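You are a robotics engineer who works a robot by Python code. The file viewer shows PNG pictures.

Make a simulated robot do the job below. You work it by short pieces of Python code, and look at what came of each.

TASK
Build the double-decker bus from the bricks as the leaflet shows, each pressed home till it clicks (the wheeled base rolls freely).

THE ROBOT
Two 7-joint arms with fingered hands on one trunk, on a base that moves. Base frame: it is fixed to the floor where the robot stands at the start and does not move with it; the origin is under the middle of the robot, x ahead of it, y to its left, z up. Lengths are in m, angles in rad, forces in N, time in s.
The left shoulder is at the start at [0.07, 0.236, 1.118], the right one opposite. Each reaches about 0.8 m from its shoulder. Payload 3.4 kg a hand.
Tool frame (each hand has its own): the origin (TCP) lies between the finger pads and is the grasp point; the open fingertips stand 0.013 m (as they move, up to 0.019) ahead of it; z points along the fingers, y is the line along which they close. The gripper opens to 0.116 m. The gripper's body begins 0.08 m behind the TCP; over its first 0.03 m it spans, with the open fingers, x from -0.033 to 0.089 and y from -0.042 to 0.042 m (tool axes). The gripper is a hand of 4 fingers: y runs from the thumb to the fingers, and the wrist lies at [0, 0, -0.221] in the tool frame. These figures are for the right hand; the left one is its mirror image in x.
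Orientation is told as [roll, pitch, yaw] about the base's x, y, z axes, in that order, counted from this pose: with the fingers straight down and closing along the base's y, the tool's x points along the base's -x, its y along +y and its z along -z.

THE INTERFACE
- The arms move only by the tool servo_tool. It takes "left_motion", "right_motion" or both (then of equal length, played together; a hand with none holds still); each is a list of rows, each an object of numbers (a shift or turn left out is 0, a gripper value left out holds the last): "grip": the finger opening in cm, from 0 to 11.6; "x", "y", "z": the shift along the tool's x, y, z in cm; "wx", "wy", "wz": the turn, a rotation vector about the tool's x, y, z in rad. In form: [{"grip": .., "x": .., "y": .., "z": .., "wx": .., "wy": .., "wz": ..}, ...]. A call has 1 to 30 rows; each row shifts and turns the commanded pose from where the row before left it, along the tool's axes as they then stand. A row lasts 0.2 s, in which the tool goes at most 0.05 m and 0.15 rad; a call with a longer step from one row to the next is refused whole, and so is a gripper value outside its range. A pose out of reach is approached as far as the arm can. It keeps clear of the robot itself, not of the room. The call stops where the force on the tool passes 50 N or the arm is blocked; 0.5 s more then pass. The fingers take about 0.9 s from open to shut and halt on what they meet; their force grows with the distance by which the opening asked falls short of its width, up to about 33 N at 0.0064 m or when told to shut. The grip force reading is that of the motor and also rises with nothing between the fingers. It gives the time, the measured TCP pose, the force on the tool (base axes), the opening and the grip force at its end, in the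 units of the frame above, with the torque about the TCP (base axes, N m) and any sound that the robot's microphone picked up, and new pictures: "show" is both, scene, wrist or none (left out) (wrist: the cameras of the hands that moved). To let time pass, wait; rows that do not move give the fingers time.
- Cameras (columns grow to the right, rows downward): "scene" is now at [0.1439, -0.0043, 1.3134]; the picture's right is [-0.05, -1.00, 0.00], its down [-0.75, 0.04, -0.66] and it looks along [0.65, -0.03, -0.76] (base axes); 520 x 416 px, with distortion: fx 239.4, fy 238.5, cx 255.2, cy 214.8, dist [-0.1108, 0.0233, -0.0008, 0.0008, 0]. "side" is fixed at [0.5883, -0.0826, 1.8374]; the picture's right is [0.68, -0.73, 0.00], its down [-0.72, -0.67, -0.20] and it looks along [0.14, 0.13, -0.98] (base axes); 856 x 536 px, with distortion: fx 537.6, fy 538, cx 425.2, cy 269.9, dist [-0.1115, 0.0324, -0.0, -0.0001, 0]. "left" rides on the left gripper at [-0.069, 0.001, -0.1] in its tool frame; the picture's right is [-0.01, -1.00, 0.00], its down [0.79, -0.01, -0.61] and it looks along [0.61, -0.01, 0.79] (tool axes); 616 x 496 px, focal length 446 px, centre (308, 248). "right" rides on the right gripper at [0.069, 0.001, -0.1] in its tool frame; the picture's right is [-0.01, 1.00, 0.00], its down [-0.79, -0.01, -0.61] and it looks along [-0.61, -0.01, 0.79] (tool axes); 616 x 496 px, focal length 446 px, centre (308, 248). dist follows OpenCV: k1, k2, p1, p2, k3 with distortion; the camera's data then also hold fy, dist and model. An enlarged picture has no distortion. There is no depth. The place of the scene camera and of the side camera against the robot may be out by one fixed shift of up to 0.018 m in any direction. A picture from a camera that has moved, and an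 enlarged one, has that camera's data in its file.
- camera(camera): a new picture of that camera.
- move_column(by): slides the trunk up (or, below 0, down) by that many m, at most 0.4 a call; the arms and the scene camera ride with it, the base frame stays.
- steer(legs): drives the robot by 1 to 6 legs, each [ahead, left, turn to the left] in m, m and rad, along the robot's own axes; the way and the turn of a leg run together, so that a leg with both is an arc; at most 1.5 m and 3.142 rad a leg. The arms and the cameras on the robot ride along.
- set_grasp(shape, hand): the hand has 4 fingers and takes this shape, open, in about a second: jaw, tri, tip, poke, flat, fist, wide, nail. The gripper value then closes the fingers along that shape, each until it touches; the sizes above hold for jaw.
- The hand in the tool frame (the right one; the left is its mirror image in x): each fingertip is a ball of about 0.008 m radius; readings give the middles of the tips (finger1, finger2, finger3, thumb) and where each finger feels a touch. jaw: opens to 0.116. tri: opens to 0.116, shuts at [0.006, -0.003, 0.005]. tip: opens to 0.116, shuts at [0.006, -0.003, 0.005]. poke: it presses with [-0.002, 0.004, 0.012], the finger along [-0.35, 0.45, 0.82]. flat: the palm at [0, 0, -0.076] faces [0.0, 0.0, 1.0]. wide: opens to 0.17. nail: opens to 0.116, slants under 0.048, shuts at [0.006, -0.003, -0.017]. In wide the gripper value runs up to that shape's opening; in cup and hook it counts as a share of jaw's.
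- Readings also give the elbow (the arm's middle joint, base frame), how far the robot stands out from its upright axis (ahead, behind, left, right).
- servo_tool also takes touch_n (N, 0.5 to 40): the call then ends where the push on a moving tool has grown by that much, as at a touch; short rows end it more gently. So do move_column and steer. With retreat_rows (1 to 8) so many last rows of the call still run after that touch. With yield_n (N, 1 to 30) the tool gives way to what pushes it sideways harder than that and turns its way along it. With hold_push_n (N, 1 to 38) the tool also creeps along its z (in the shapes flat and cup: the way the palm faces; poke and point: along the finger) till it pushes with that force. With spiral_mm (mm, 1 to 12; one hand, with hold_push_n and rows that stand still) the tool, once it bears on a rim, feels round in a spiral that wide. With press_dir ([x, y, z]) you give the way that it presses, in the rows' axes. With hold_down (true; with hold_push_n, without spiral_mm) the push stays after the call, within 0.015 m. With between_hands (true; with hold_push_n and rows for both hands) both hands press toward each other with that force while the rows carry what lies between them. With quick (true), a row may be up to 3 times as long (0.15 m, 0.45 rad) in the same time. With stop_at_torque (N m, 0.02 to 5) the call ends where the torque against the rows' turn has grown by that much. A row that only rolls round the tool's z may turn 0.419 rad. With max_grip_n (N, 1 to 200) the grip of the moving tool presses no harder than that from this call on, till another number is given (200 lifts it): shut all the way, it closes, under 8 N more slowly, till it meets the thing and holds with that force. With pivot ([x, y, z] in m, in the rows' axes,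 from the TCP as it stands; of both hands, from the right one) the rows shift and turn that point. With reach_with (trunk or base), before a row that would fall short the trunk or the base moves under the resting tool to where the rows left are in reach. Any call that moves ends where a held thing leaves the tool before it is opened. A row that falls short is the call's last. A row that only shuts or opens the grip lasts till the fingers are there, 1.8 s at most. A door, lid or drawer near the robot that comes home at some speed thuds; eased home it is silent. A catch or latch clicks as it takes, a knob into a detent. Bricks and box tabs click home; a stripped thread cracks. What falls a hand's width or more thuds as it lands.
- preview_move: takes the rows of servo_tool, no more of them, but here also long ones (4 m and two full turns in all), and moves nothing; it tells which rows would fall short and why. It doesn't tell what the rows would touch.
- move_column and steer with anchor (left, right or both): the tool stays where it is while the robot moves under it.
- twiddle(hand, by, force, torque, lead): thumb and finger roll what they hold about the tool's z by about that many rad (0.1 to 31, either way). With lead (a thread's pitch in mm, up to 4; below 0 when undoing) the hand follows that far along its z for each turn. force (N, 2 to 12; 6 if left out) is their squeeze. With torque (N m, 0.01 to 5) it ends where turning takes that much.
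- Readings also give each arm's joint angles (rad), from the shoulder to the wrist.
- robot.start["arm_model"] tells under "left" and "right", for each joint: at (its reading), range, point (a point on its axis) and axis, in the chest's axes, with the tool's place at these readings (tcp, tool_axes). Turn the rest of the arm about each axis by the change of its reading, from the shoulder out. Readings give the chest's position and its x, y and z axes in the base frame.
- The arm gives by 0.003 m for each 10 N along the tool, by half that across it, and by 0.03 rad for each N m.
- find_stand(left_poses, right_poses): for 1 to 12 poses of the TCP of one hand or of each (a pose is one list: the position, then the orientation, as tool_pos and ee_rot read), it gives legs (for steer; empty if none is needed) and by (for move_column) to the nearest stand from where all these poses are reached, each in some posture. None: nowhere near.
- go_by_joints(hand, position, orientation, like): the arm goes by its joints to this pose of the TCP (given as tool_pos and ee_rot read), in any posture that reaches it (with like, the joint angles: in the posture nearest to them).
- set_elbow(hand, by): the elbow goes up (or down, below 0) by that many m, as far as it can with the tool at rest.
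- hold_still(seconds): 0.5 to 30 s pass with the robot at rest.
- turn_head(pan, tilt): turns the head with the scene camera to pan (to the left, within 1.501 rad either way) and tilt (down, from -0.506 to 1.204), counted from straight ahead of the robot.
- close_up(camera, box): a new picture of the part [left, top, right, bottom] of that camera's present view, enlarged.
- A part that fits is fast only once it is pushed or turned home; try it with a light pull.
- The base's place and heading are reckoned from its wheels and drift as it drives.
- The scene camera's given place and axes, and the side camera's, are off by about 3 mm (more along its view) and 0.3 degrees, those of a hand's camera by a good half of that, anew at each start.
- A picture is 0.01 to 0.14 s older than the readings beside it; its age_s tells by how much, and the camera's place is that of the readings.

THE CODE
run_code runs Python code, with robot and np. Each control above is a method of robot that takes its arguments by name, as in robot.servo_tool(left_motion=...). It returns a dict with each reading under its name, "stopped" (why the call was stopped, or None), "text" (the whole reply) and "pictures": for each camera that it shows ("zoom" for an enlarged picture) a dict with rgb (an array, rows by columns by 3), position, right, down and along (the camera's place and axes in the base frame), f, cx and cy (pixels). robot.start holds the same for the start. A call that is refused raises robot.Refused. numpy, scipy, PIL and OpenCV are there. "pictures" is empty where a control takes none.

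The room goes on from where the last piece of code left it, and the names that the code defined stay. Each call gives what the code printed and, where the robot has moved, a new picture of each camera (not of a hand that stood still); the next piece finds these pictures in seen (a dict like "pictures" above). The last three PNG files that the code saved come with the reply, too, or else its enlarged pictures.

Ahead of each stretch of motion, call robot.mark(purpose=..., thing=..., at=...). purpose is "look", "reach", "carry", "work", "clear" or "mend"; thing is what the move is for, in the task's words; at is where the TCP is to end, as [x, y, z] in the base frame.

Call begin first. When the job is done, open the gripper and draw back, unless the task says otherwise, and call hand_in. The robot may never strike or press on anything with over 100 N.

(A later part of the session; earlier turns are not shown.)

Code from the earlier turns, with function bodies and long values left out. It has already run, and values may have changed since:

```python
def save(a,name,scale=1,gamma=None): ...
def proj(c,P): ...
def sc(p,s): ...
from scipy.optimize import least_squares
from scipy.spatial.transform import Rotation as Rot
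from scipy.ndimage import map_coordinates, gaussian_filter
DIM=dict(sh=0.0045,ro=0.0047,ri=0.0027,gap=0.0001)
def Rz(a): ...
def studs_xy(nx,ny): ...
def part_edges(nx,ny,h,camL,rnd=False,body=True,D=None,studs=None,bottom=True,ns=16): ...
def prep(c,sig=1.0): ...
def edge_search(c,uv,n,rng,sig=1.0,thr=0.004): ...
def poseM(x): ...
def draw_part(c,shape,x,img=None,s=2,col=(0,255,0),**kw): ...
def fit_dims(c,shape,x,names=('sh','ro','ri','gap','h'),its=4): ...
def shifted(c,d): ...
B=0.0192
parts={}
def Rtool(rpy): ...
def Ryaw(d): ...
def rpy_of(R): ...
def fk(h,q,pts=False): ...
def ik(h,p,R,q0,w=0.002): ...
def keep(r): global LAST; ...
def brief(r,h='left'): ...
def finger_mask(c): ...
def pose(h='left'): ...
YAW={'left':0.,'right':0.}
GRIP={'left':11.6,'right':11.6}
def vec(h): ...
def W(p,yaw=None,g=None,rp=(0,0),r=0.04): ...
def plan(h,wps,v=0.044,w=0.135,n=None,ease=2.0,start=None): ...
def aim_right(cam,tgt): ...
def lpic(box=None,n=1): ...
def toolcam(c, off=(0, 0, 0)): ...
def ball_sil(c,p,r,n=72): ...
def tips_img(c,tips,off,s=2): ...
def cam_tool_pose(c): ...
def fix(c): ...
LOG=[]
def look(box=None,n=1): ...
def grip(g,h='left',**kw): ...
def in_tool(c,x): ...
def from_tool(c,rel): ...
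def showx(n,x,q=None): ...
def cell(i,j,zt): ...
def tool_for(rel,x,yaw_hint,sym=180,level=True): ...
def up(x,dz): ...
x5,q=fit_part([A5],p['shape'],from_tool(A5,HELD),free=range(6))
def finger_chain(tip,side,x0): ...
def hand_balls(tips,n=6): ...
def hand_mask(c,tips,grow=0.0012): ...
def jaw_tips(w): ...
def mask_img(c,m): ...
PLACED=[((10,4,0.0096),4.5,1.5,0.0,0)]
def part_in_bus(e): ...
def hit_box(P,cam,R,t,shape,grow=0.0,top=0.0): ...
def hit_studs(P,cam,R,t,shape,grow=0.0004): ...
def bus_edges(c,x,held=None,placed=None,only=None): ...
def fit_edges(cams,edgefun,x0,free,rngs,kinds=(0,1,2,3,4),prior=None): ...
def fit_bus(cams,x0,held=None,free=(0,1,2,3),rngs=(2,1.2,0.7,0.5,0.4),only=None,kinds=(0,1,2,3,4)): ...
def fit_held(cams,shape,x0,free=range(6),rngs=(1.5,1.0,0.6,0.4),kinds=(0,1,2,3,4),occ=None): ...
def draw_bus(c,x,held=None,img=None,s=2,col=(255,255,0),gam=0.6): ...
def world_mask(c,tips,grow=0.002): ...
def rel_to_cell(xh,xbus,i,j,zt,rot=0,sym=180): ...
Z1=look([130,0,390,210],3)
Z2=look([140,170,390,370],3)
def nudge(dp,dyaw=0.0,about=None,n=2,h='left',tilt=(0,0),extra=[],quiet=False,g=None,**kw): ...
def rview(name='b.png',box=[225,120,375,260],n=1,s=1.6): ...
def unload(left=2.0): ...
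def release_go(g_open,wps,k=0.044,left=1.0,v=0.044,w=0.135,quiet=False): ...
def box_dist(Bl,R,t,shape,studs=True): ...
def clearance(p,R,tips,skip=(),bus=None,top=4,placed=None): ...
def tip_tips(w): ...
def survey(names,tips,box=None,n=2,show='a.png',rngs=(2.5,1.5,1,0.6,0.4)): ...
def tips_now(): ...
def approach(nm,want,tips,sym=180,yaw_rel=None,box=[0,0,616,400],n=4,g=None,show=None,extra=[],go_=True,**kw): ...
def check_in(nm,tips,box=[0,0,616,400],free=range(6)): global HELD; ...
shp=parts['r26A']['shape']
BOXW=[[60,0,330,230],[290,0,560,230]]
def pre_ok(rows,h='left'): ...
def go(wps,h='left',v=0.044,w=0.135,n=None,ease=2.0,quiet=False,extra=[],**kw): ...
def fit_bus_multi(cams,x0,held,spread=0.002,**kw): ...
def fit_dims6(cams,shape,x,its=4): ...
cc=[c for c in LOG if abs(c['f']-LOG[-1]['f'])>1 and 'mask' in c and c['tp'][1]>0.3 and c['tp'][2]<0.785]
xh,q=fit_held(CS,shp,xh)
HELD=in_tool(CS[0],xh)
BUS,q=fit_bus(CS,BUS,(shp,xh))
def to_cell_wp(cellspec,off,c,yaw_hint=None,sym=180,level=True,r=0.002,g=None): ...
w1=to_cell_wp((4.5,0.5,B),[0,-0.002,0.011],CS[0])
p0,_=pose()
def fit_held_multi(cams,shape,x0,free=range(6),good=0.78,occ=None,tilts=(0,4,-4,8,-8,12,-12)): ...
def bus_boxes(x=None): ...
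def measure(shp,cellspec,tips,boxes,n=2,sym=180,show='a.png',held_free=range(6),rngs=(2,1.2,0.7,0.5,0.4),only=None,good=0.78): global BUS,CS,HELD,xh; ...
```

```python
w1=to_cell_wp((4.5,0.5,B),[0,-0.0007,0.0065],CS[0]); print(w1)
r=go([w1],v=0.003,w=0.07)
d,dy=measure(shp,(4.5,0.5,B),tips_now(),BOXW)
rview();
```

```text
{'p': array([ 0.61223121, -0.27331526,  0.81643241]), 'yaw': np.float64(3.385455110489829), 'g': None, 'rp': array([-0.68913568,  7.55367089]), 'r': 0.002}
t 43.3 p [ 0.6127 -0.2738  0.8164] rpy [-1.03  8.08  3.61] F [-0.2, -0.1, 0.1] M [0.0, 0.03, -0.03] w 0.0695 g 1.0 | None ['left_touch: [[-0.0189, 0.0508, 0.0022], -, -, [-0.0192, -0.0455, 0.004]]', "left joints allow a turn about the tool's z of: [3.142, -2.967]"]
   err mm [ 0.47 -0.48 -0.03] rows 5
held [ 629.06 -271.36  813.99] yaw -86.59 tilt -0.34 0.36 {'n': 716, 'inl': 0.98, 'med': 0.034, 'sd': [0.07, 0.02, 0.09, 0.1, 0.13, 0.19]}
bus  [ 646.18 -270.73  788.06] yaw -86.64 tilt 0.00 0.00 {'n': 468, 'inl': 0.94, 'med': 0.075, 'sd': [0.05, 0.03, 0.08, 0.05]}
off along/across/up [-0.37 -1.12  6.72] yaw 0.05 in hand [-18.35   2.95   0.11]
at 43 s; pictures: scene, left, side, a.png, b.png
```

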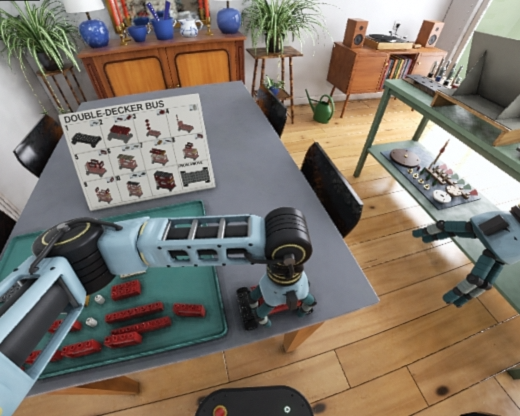

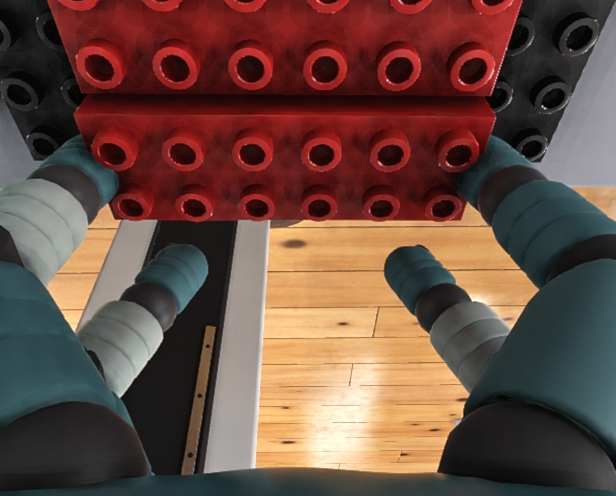

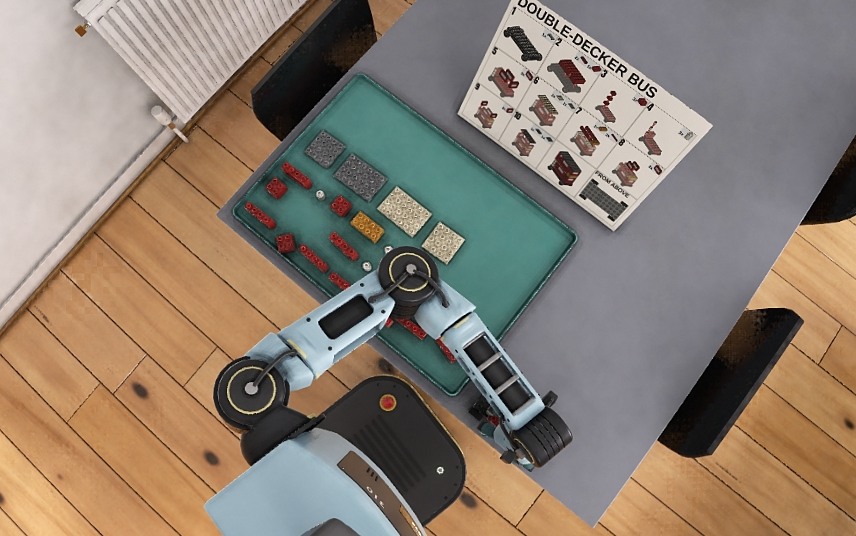

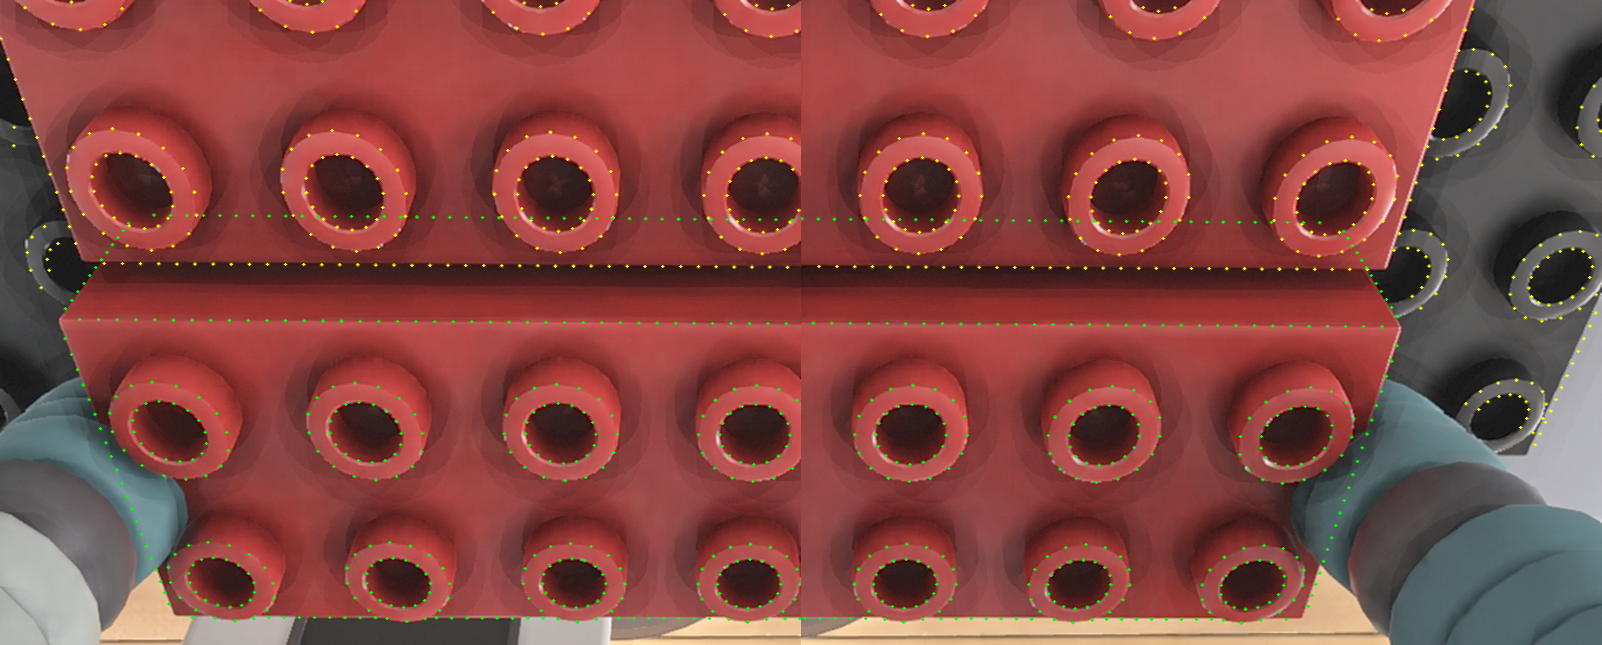

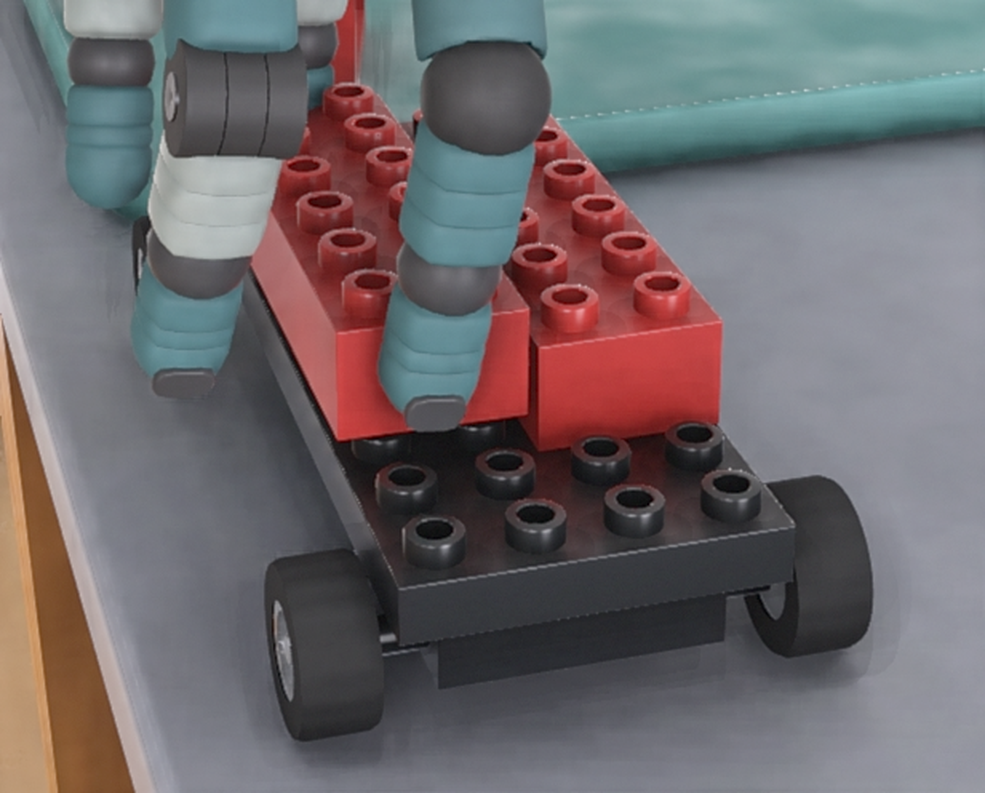

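```python
def seat(d,dy,depth=0.0015,n=3,tilt=(0,0),**kw):
    """sideways correction first, then straight down till the part would stand 'depth' proud"""
    Rb,_=poseM(BUS); p,R=pose(); down=d[2]-depth; first=min(0.0008,max(down,0))
    rest=R.T@np.array([0,0,-(down-first)/n])*100
    ex=[dict(x=0.0)]+[dict(x=float(rest[0]),y=float(rest[1]),z=float(rest[2])) for _ in range(n)]
    return nudge(-Rb@np.array([d[0],d[1],first]),-dy,about=xh[:3],n=1,tilt=tilt,extra=ex,**kw)
robot.mark(purpose='work',thing='second red 2x6 brick',at=[float(v) for v in pose()[0]-[0,0,0.007]])
r=seat(d,dy,0.001,tilt=(0.3,0))
d,dy=measure(shp,(4.5,0.5,B),tips_now(),BOXW)
```

```text
t 44.7 p [ 0.613  -0.2756  0.8132] rpy [-0.4   7.68  3.38] F [0.1, 0.7, 3.4] M [0.03, -0.04, 0.0] w 0.0694 g 0.8 | None ['left_touch: [[-0.0182, 0.0511, 0.0015], -, -, [-0.0192, -0.0456, 0.0043]]', "left joints allow a turn about the tool's z of: [3.142, -2.967]"]
held [ 630.67 -271.8   811.61] yaw -86.79 tilt 0.16 -0.46 {'n': 706, 'inl': 0.99, 'med': 0.036, 'sd': [0.07, 0.02, 0.08, 0.09, 0.13, 0.19]}
bus  [ 646.52 -270.88  788.87] yaw -86.69 tilt 0.00 0.00 {'n': 423, 'inl': 0.96, 'med': 0.049, 'sd': [0.04, 0.03, 0.08, 0.05]}
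off along/across/up [-0.01  0.12  3.54] yaw -0.1 in hand [-18.3    3.01  -0.35]
at 45 s; pictures: scene, left, side, a.png
```

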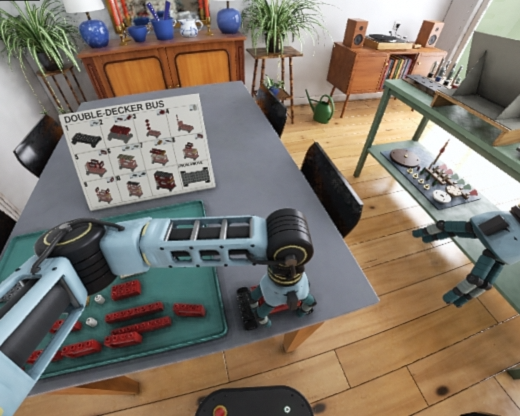

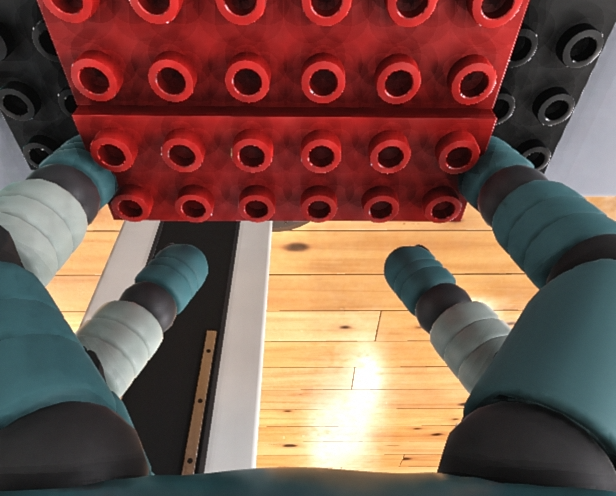

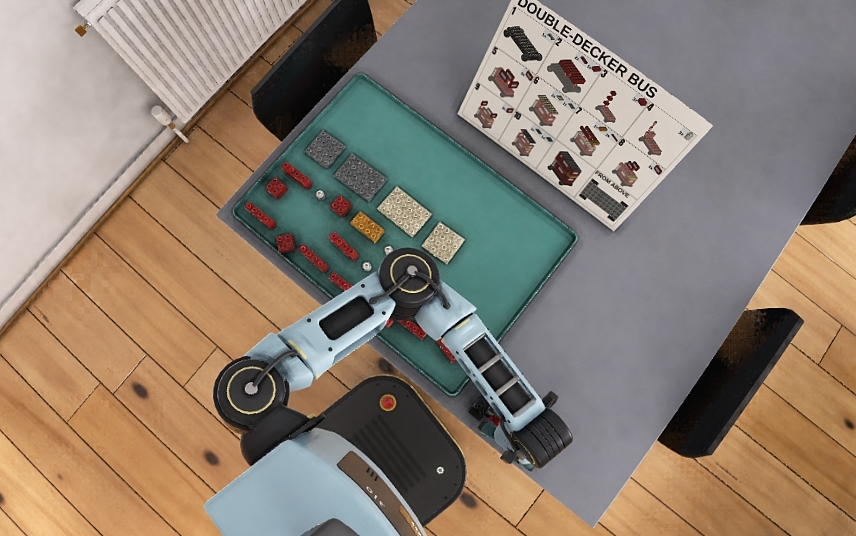

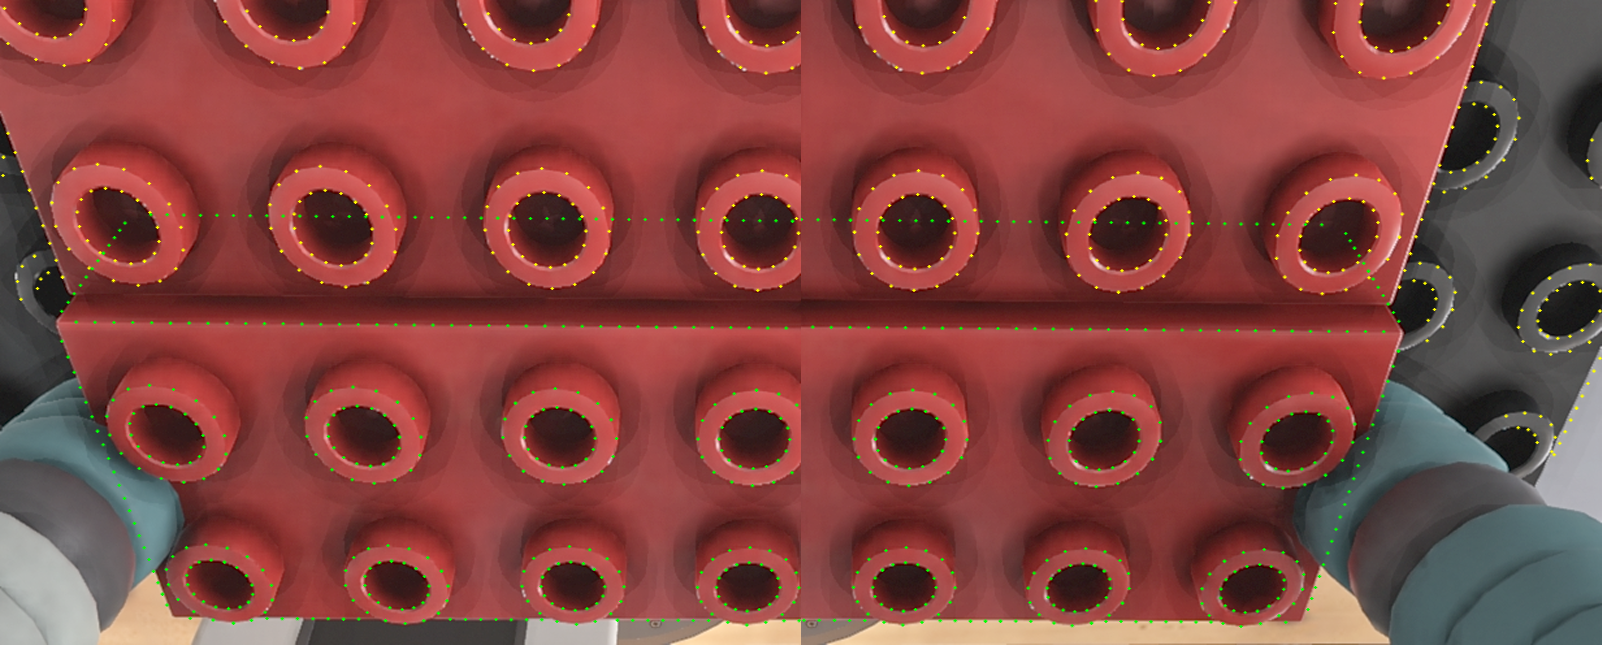

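```python
def press(F,n=5,g=None,**kw):
    p,R=pose(); dn=R.T@np.array([0,0,-1.]); rows=[dict(z=0.0) for _ in range(n)]
    if g is not None: rows[0]['grip']=g; GRIP['left']=g
    if dn[2]<0.9995: kw['press_dir']=[float(v) for v in dn]
    r=keep(robot.servo_tool(left_motion=rows,hold_push_n=F,**kw)); brief(r); print('   tips',r['left_fingertips']); return 'click' in r['text']
print(press(35))
d,dy=measure(shp,(4.5,0.5,B),tips_now(),BOXW)
rview();
```

```text
t 46.1 p [ 0.6132 -0.2753  0.8078] rpy [-0.86  6.7   3.55] F [-1.4, -0.4, 33.7] M [0.03, -0.52, 0.08] w 0.0675 g 1.2 | None ['left_mean force: [-0.17, -0.39, 22.3]', 'left_touch: [[-0.0179, 0.0571, 0.0062], -, -, [-0.0166, -0.0479, 0.0078]]', "left joints allow a turn about the tool's z of: [3.142, -2.967]"]
   tips [[-0.0192, 0.0551, 0.0024], [0.0193, 0.037, 0.0045], [0.0186, -0.0342, 0.003], [-0.0186, -0.046, 0.0039]]
False
held [ 631.41 -271.09  811.75] yaw -86.83 tilt 0.22 -0.19 {'n': 610, 'inl': 0.98, 'med': 0.027, 'sd': [0.08, 0.02, 0.09, 0.1, 0.14, 0.25]}
bus  [ 647.25 -270.19  789.19] yaw -86.71 tilt 0.00 0.00 {'n': 419, 'inl': 0.97, 'med': 0.047, 'sd': [0.04, 0.03, 0.09, 0.06]}
off along/across/up [-0.01  0.13  3.36] yaw -0.12 in hand [-17.79   4.12  -4.5 ]
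at 46 s; pictures: scene, left, side, a.png, b.png
```

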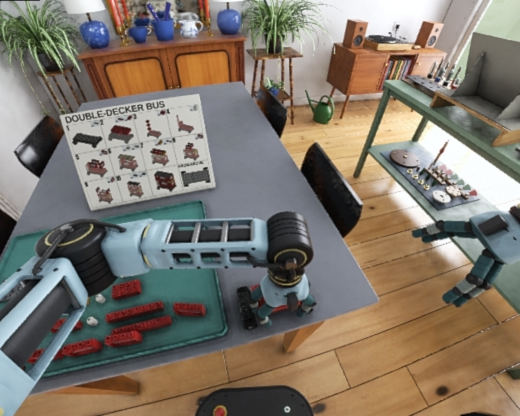

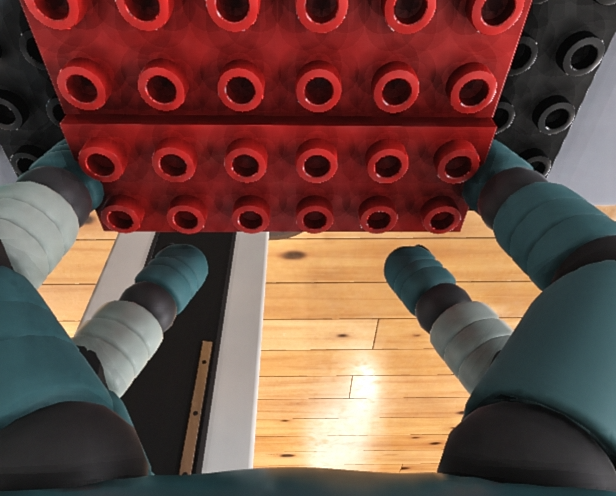

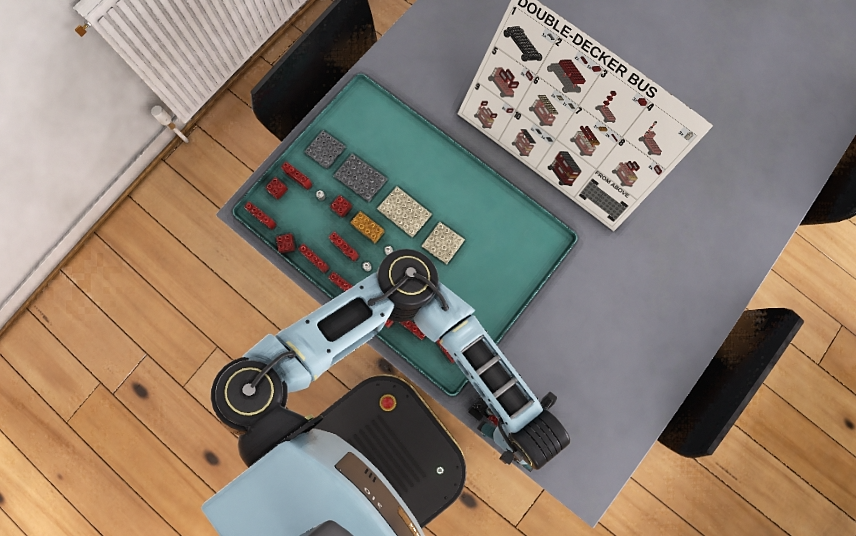

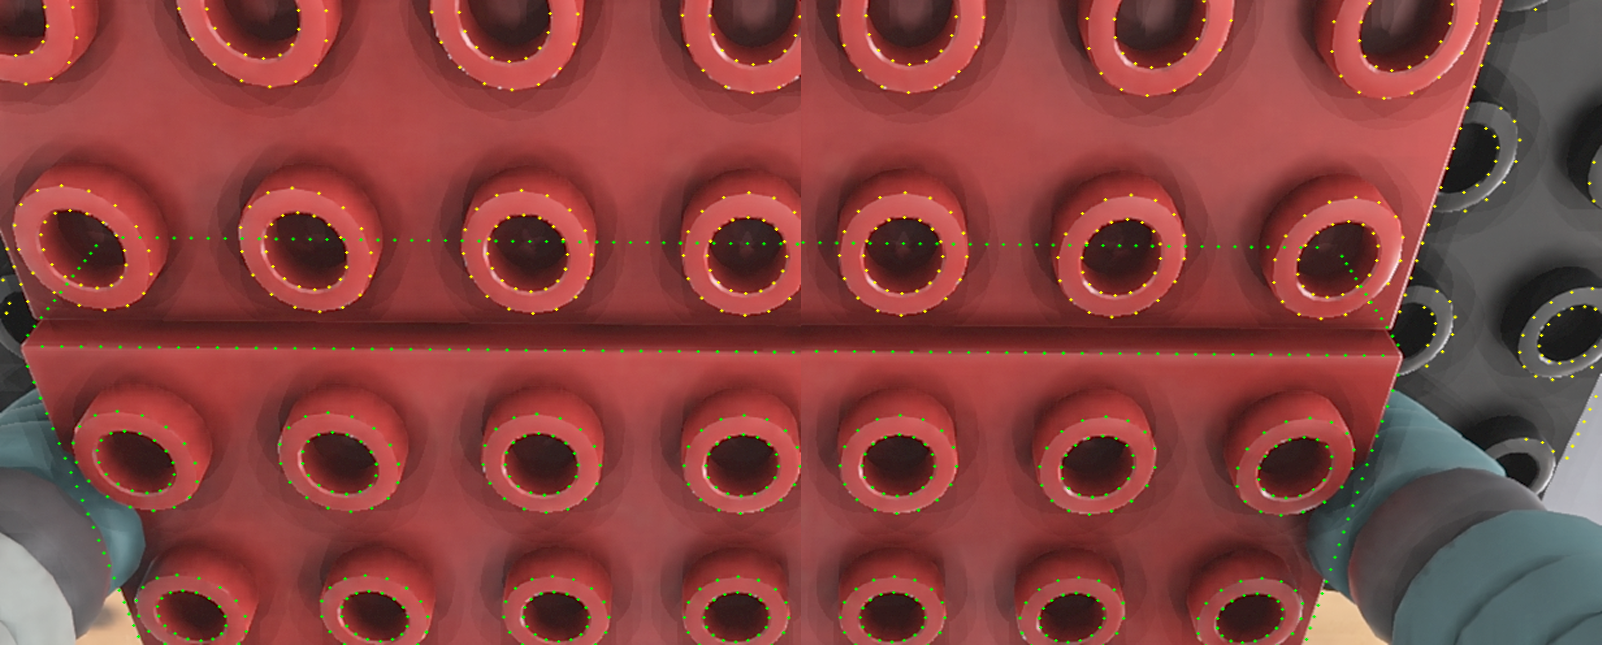

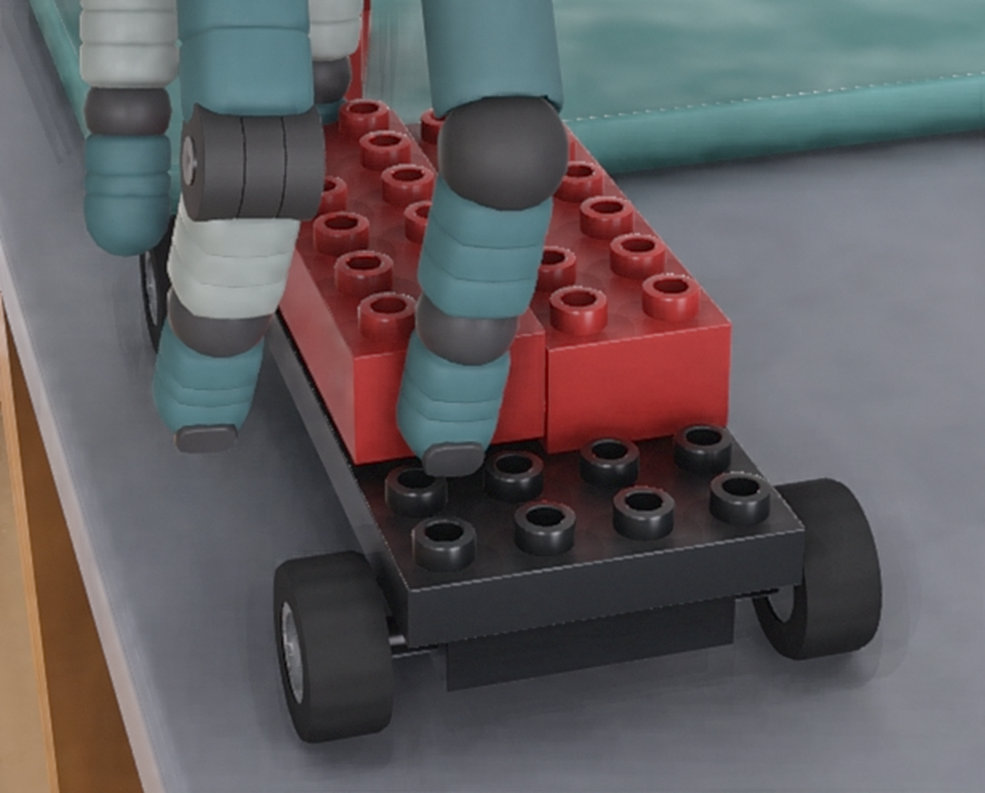

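```python
xs_=xh.copy(); yw=np.degrees(BUS[3])+90
ptop=xs_[:3]+[0,0,0.0175]-Ryaw(yw)@np.array([-0.019,0,0.005])
p0,_=pose()
r=release_go(10.4,[W(p0+[0,0,0.024],rp=(0,4),r=0.004),W(ptop+[0,0,0.002],yw)],v=0.012)
r=go([W(ptop,yw,4.8)],n=3); print(r['left_fingertips'])
c=look(None,2); c['mask']=hand_mask(c,tips_now())
x_,q=fit_held_multi([c],shp,xs_,occ=bus_boxes(),tilts=(0,));showx('brick',x_,q); print(in_tool(c,x_)[0]*1000)
BUS,q=fit_bus_multi([c],BUS,(shp,x_));showx('bus',BUS,q); print(rel_to_cell(x_,BUS,4.5,0.5,B))
rview();
```

```text
t 49.2 p [ 0.6154 -0.2712  0.8364] rpy [0.34 1.32 3.21] F [-0.2, 0.1, -0.5] M [-0.01, 0.03, 0.04] w 0.1045 g 0.1 | None ["left joints allow a turn about the tool's z of: [3.316, -2.793]"]
   err mm [2.95 0.98 0.15] rows 9
t 50.3 p [ 0.613  -0.2727  0.8351] rpy [ 0.06 -0.11  3.09] F [1.2, 0.0, -0.1] M [-0.01, -0.01, -0.01] w 0.0528 g 11.7 | None ["left joints allow a turn about the tool's z of: [3.316, -2.793]"]
   err mm [ 0.55 -0.52  0.85] rows 3
[[-0.0199, 0.0353, 0.0049], [0.0193, 0.0344, 0.005], [0.0192, -0.0343, 0.0049], [-0.0182, -0.0341, 0.0056]]
brick [ 630.21 -271.05  814.51] yaw -87.32 tilt 3.11 3.84 {'n': 408, 'inl': 0.49, 'med': 0.124, 'sd': [0.12, 0.07, 0.23, 0.2, 0.44, 0.46]}
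[-19.10053043   1.21036342  19.32811403]
bus [ 648.14 -267.98  789.6 ] yaw -87.02 tilt 0.00 0.00 {'n': 445, 'inl': 0.49, 'med': 0.127, 'sd': [0.05, 0.05, 0.13, 0.06]}
(array([ 0.0021264 , -0.0020652 ,  0.00571141]), np.float64(-0.3056153774689392))
at 50 s; pictures: scene, left, side, b.png
```

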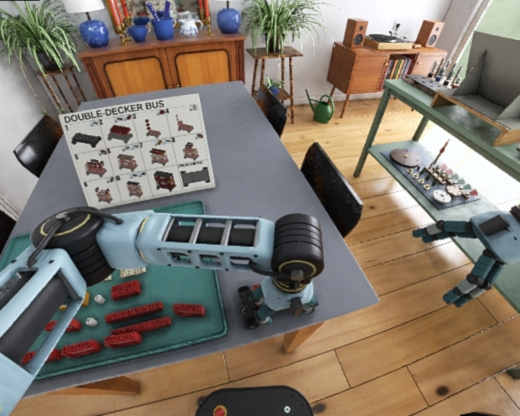

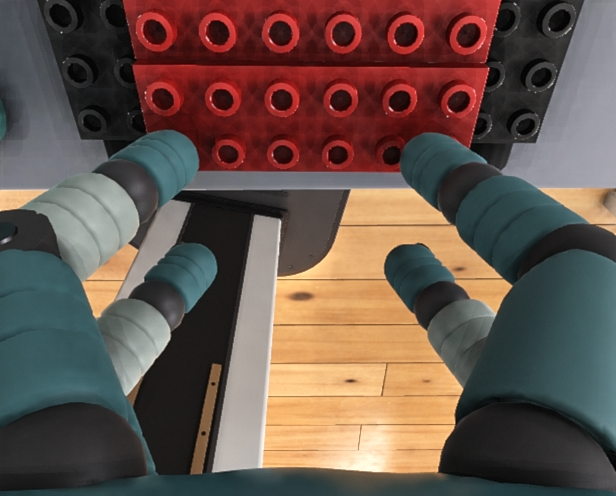

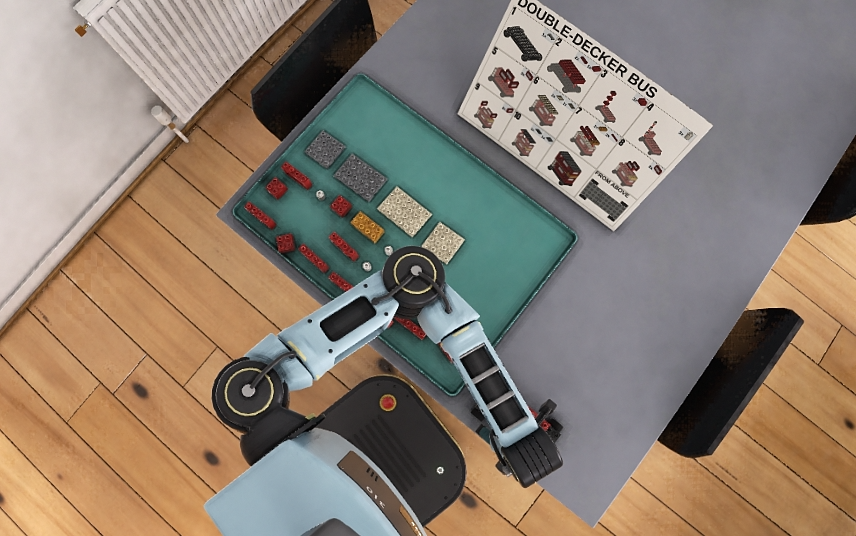

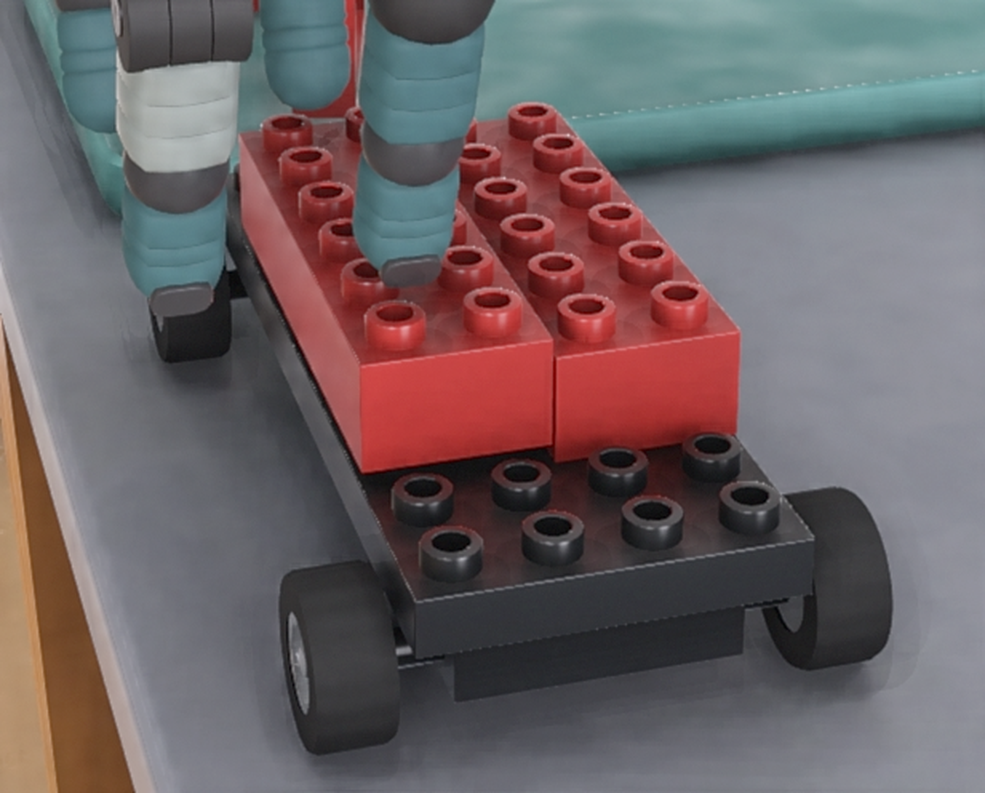

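```python
def edge_score(cams,P,T,x,sig=2.0):
    R,t=poseM(x); s=0;N=0
    for c,Pp,Tt in zip(cams,P,T):
        Wp=Pp@R.T+t; m=(Wp-c['position'])@c['along']>0.02; Wp=Wp[m];Tt=Tt[m]
        if not len(Wp): continue
        uv=proj(c,Wp); d=proj(c,Wp+(Tt@R.T)*1e-4)-uv; d/=np.linalg.norm(d,axis=1,keepdims=True)+1e-12; n=np.stack([-d[:,1],d[:,0]],1)
        H,Wd=c['rgb'].shape[:2]; m=(uv[:,0]>2)&(uv[:,0]<Wd-3)&(uv[:,1]>2)&(uv[:,1]<H-3)
        if 'mask' in c: m[m]&=~c['mask'][uv[m,1].round().astype(int),uv[m,0].round().astype(int)]
        if m.sum()<3: continue
        g=prep(c,sig); a=uv[m]+n[m]*sig; b=uv[m]-n[m]*sig
        G=np.linalg.norm([map_coordinates(g[k],[a[:,1],a[:,0]],order=1,mode='nearest')-map_coordinates(g[k],[b[:,1],b[:,0]],order=1,mode='nearest') for k in range(3)],axis=0)
        s+=np.sqrt(np.minimum(G,0.15)).sum();N+=m.sum()
    return s/max(N,1)
def fit_bus_multi(cams,x0,held,roll=0.012,only=None,rngs=(1.5,1.0,0.7,0.5,0.4),**kw):
    x_,q=fit_bus(cams,x0,held,only=only,rngs=rngs,**kw)
    if q['inl']>0.85: return x_,q
    best=(x_,q); E=[bus_edges(c,x0,held,only=only) for c in cams]; R,_=poseM(x0); S_=[]
    for a in np.arange(-roll,roll+1e-6,0.001):
        for b in np.arange(-0.003,0.0031,0.001):
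            y=np.array(x0).copy(); y[:3]+=R@[a,b,0]; S_.append((edge_score(cams,[e[0] for e in E],[e[1] for e in E],y),y))
    S_.sort(key=lambda s:-s[0]); tried=[]
    for s,y in S_:
        if any(np.linalg.norm(y[:3]-t[:3])<0.0025 for t in tried): continue
        tried.append(y); x_,q=fit_bus(cams,y,held,only=only,rngs=rngs,**kw)
        if q['inl']>best[1]['inl']: best=(x_,q)
        if q['inl']>0.85 or len(tried)>=4: break
    return best
PLACED.append(((6,2,B),4.5,0.5,B+0.0034,0))
BUS,q=fit_bus_multi([c],np.array([0.64725,-0.27019,0.7885,np.radians(-86.7),0,0]),None);showx('bus',BUS,q)
xs_=cell(4.5,0.5,B+0.0034); x_,q=fit_held([c],shp,xs_);showx('brick',x_,q); print(in_tool(c,x_)[0]*1000,rel_to_cell(x_,BUS,4.5,0.5,B))
save(draw_bus(c,BUS,s=1.8),'a.png')
```

```text
bus [ 649.14 -273.99  787.1 ] yaw -86.89 tilt 0.00 0.00 {'n': 1004, 'inl': 0.81, 'med': 0.091, 'sd': [0.03, 0.02, 0.07, 0.03]}
brick [ 633.28 -274.88  809.67] yaw -86.98 tilt 0.32 -1.05 {'n': 653, 'inl': 0.91, 'med': 0.065, 'sd': [0.05, 0.03, 0.11, 0.09, 0.22, 0.22]}
[-21.94565447  -2.78259955  24.17351714] (array([3.57018689e-05, 1.09722616e-04, 3.36966116e-03]), np.float64(-0.08593506691165942))
at 50 s; pictures: a.png
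```

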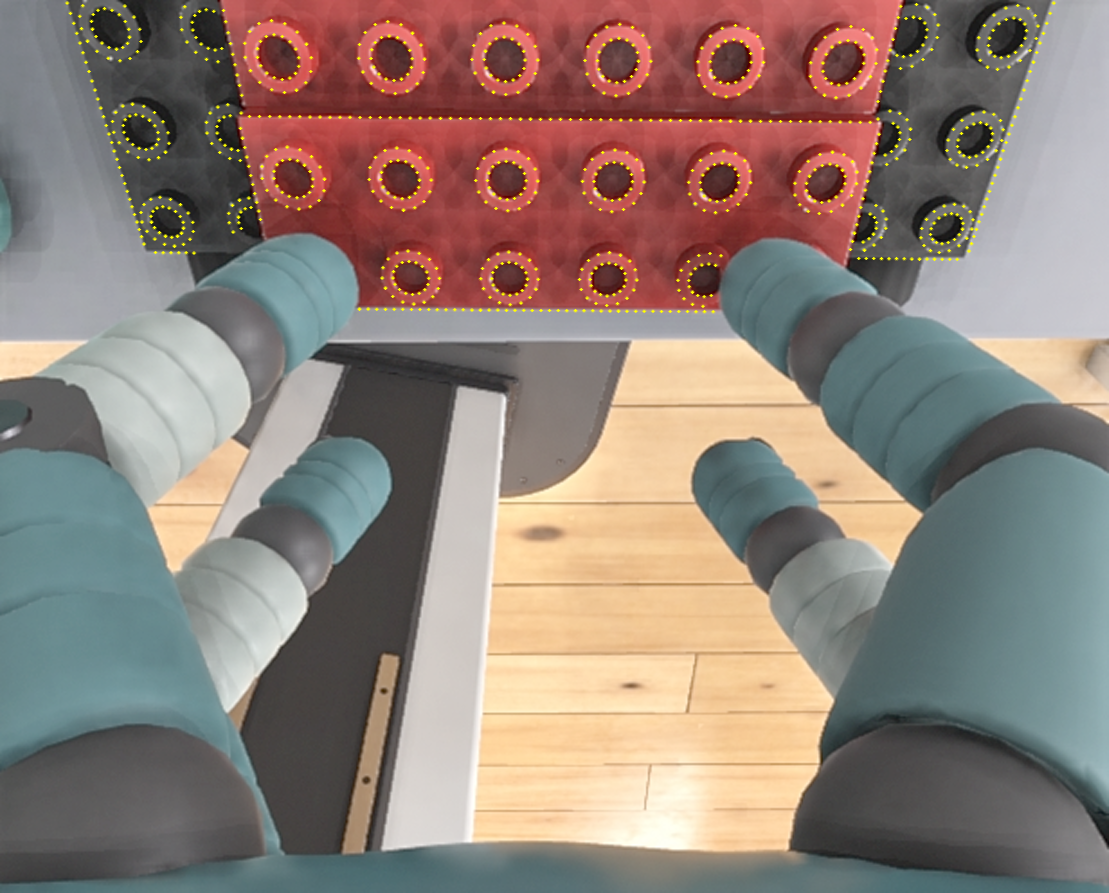

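```python
pc,Rc=cam_tool_pose(c); rel=in_tool(c,x_)[0]
robot.mark(purpose='work',thing='second red 2x6 brick',at=[float(v) for v in x_[:3]+[-0.019,0,0.010]])
r=nudge(Rc@(rel-np.array([-0.019,0.0,0.0155])),n=2); print(r['left_fingertips'])
print(press(36,n=6))
rview();
```

```text
t 51.3 p [ 0.615  -0.2741  0.8278] rpy [ 0.06 -0.17  3.09] F [0.9, -0.5, 6.7] M [-0.04, -0.08, 0.01] w 0.0471 g 0.0 | None ['left_touch: [[-0.0148, 0.0335, 0.0105], -, -, [-0.0161, -0.0355, 0.0108]]', "left joints allow a turn about the tool's z of: [3.316, -2.793]"]
[[-0.0195, 0.0299, 0.0035], [0.0186, 0.0318, 0.0045], [0.0186, -0.0318, 0.0032], [-0.018, -0.0307, 0.004]]
t 53.1 p [ 0.6154 -0.2763  0.8245] rpy [-0.34 -1.38  3.21] F [-1.8, -0.3, 33.9] M [0.05, -0.65, 0.2] w 0.0468 g 0.0 | None ['left_mean force: [-0.71, -0.19, 27.05]', 'left_touch: [[-0.0192, 0.033, 0.0124], -, -, [-0.0197, -0.0335, 0.0131]]', "left joints allow a turn about the tool's z of: [3.316, -2.793]"]
   tips [[-0.0195, 0.0299, 0.0035], [0.0186, 0.0318, 0.0045], [0.0186, -0.0318, 0.0032], [-0.0191, -0.0311, 0.0049]]
False
at 53 s; pictures: scene, left, side, b.png
```

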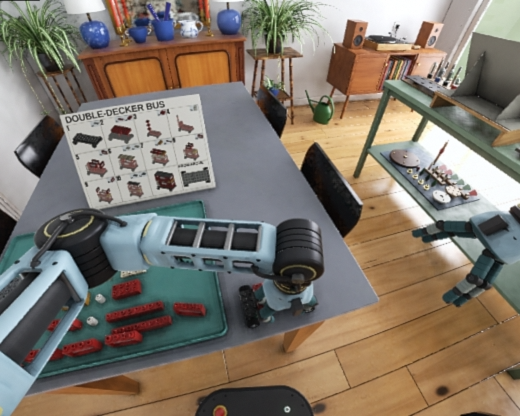

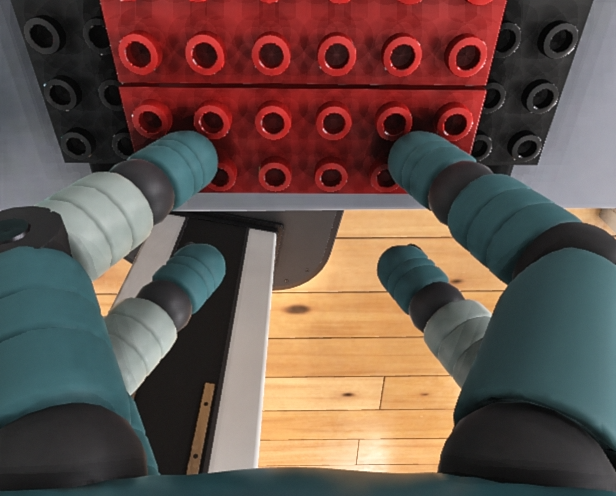

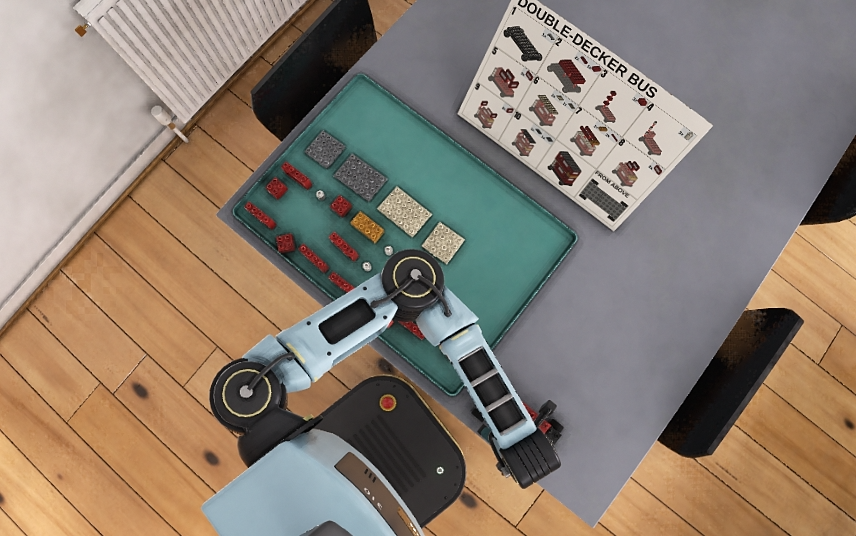

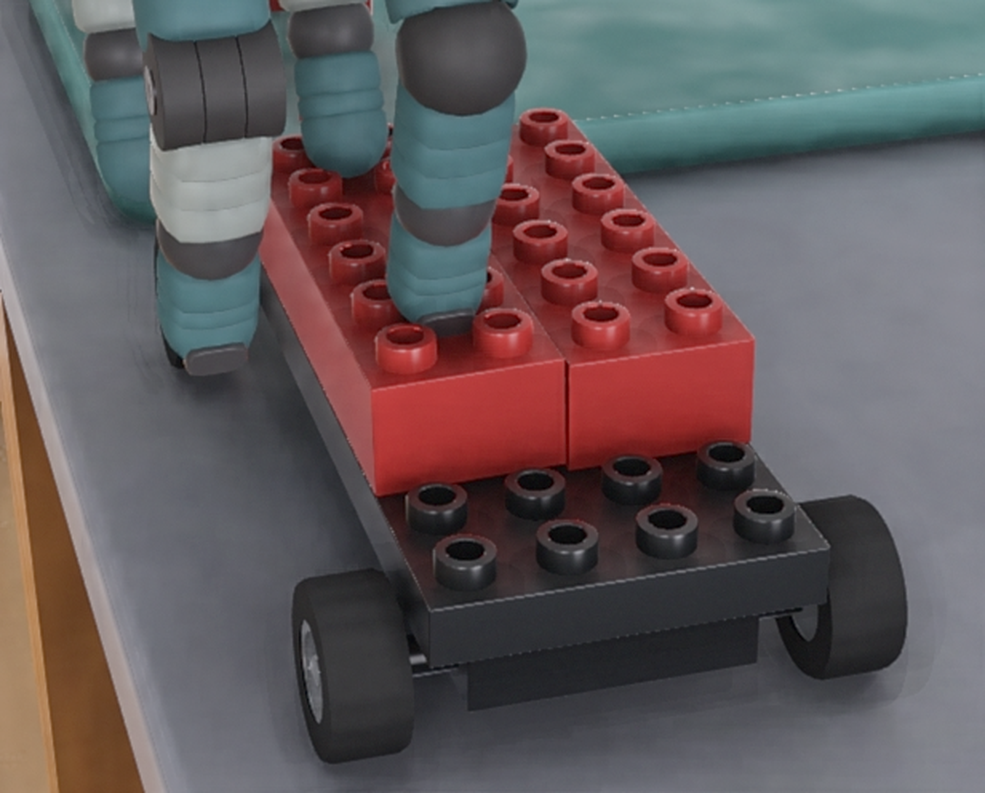

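```python
PLACED[-1]=((6,2,B),4.5,0.5,B,0)
def verify(k=-1,tips=None,boxes=([0,0,616,330],),show='a.png',free=range(6)):
    """pose of placed part k against the rest of the bus"""
    global BUS,CS
    CS=[look(b,2) for b in boxes]
    for c in CS: c['mask']=hand_mask(c,tips or tips_now())
    k=k%len(PLACED); e=PLACED[k]; rest=[m for m in range(len(PLACED)) if m!=k]
    BUS,q=fit_bus_multi(CS,BUS,None); x6,q=fit_bus(CS,BUS,None,only=rest,free=range(6),rngs=(0.8,0.5,0.4));showx('bus',x6,q)
    bb=bus_boxes(); best=None
    for dz in (0,0.003):
        x_,q=fit_held(CS,e[0],up(bb[k][1],dz),free=free,occ=[b for m,b in enumerate(bb) if m!=k],rngs=(1.2,0.8,0.5,0.4))
        if best is None or q['inl']>best[1]['inl']: best=(x_,q)
    showx('part',*best); d,dy=rel_to_cell(best[0],x6,e[1],e[2],e[3],e[4],sym=90); print('off',(d*1000).round(2),round(dy,2))
    if show: save(np.hstack([draw_bus(c,BUS,s=1.6 if len(CS)==1 else 1.3) for c in CS]),show)
    return d
verify();
```

```text
bus [ 649.16 -275.76  787.07] yaw -86.92 tilt 0.18 -0.53 {'n': 580, 'inl': 0.86, 'med': 0.076, 'sd': [0.05, 0.03, 0.07, 0.03, 0.06, 0.12]}
part [ 632.72 -276.62  806.99] yaw -86.96 tilt 0.13 -2.55 {'n': 523, 'inl': 0.95, 'med': 0.061, 'sd': [0.06, 0.03, 0.11, 0.1, 0.22, 0.28]}
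off [-0.08 -0.27  0.87] -0.04
at 53 s; pictures: a.png
```

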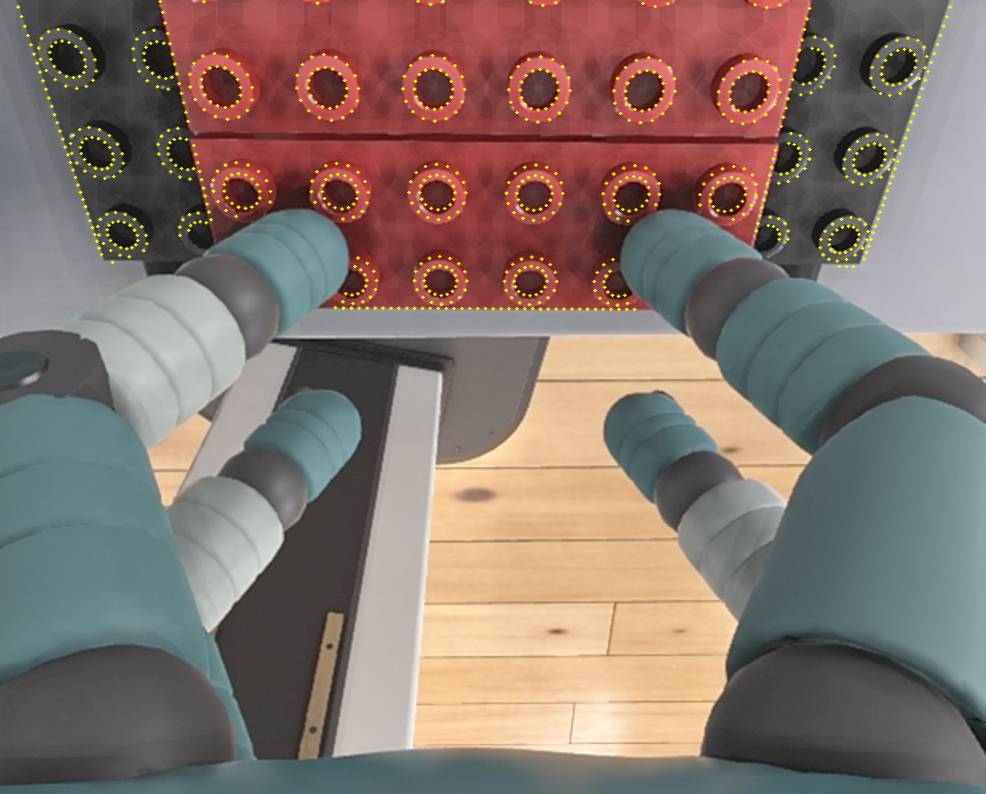

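```python
print(press(38,n=6))
verify();
```

```text
t 54.5 p [ 0.6156 -0.276   0.8241] rpy [-0.23 -1.6   3.38] F [0.1, -0.2, 36.8] M [0.22, -0.67, 0.27] w 0.0472 g 0.1 | None ['left_mean force: [0.49, -0.16, 36.66]', 'left_touch: [[-0.0174, 0.0338, 0.0114], -, -, [-0.0194, -0.0339, 0.0132]]', "left joints allow a turn about the tool's z of: [3.316, -2.793]"]
   tips [[-0.0185, 0.0305, 0.0038], [0.0186, 0.0318, 0.0045], [0.0186, -0.0318, 0.0032], [-0.0179, -0.0313, 0.0043]]
False
bus [ 649.49 -274.53  787.83] yaw -86.97 tilt 0.14 -0.40 {'n': 588, 'inl': 0.85, 'med': 0.072, 'sd': [0.04, 0.03, 0.07, 0.03, 0.06, 0.11]}
part [ 633.13 -275.41  807.55] yaw -87.00 tilt 0.19 -2.25 {'n': 535, 'inl': 0.92, 'med': 0.059, 'sd': [0.05, 0.03, 0.11, 0.1, 0.22, 0.28]}
off [-0.02 -0.24  0.64] -0.03
at 55 s; pictures: scene, side, a.png
```

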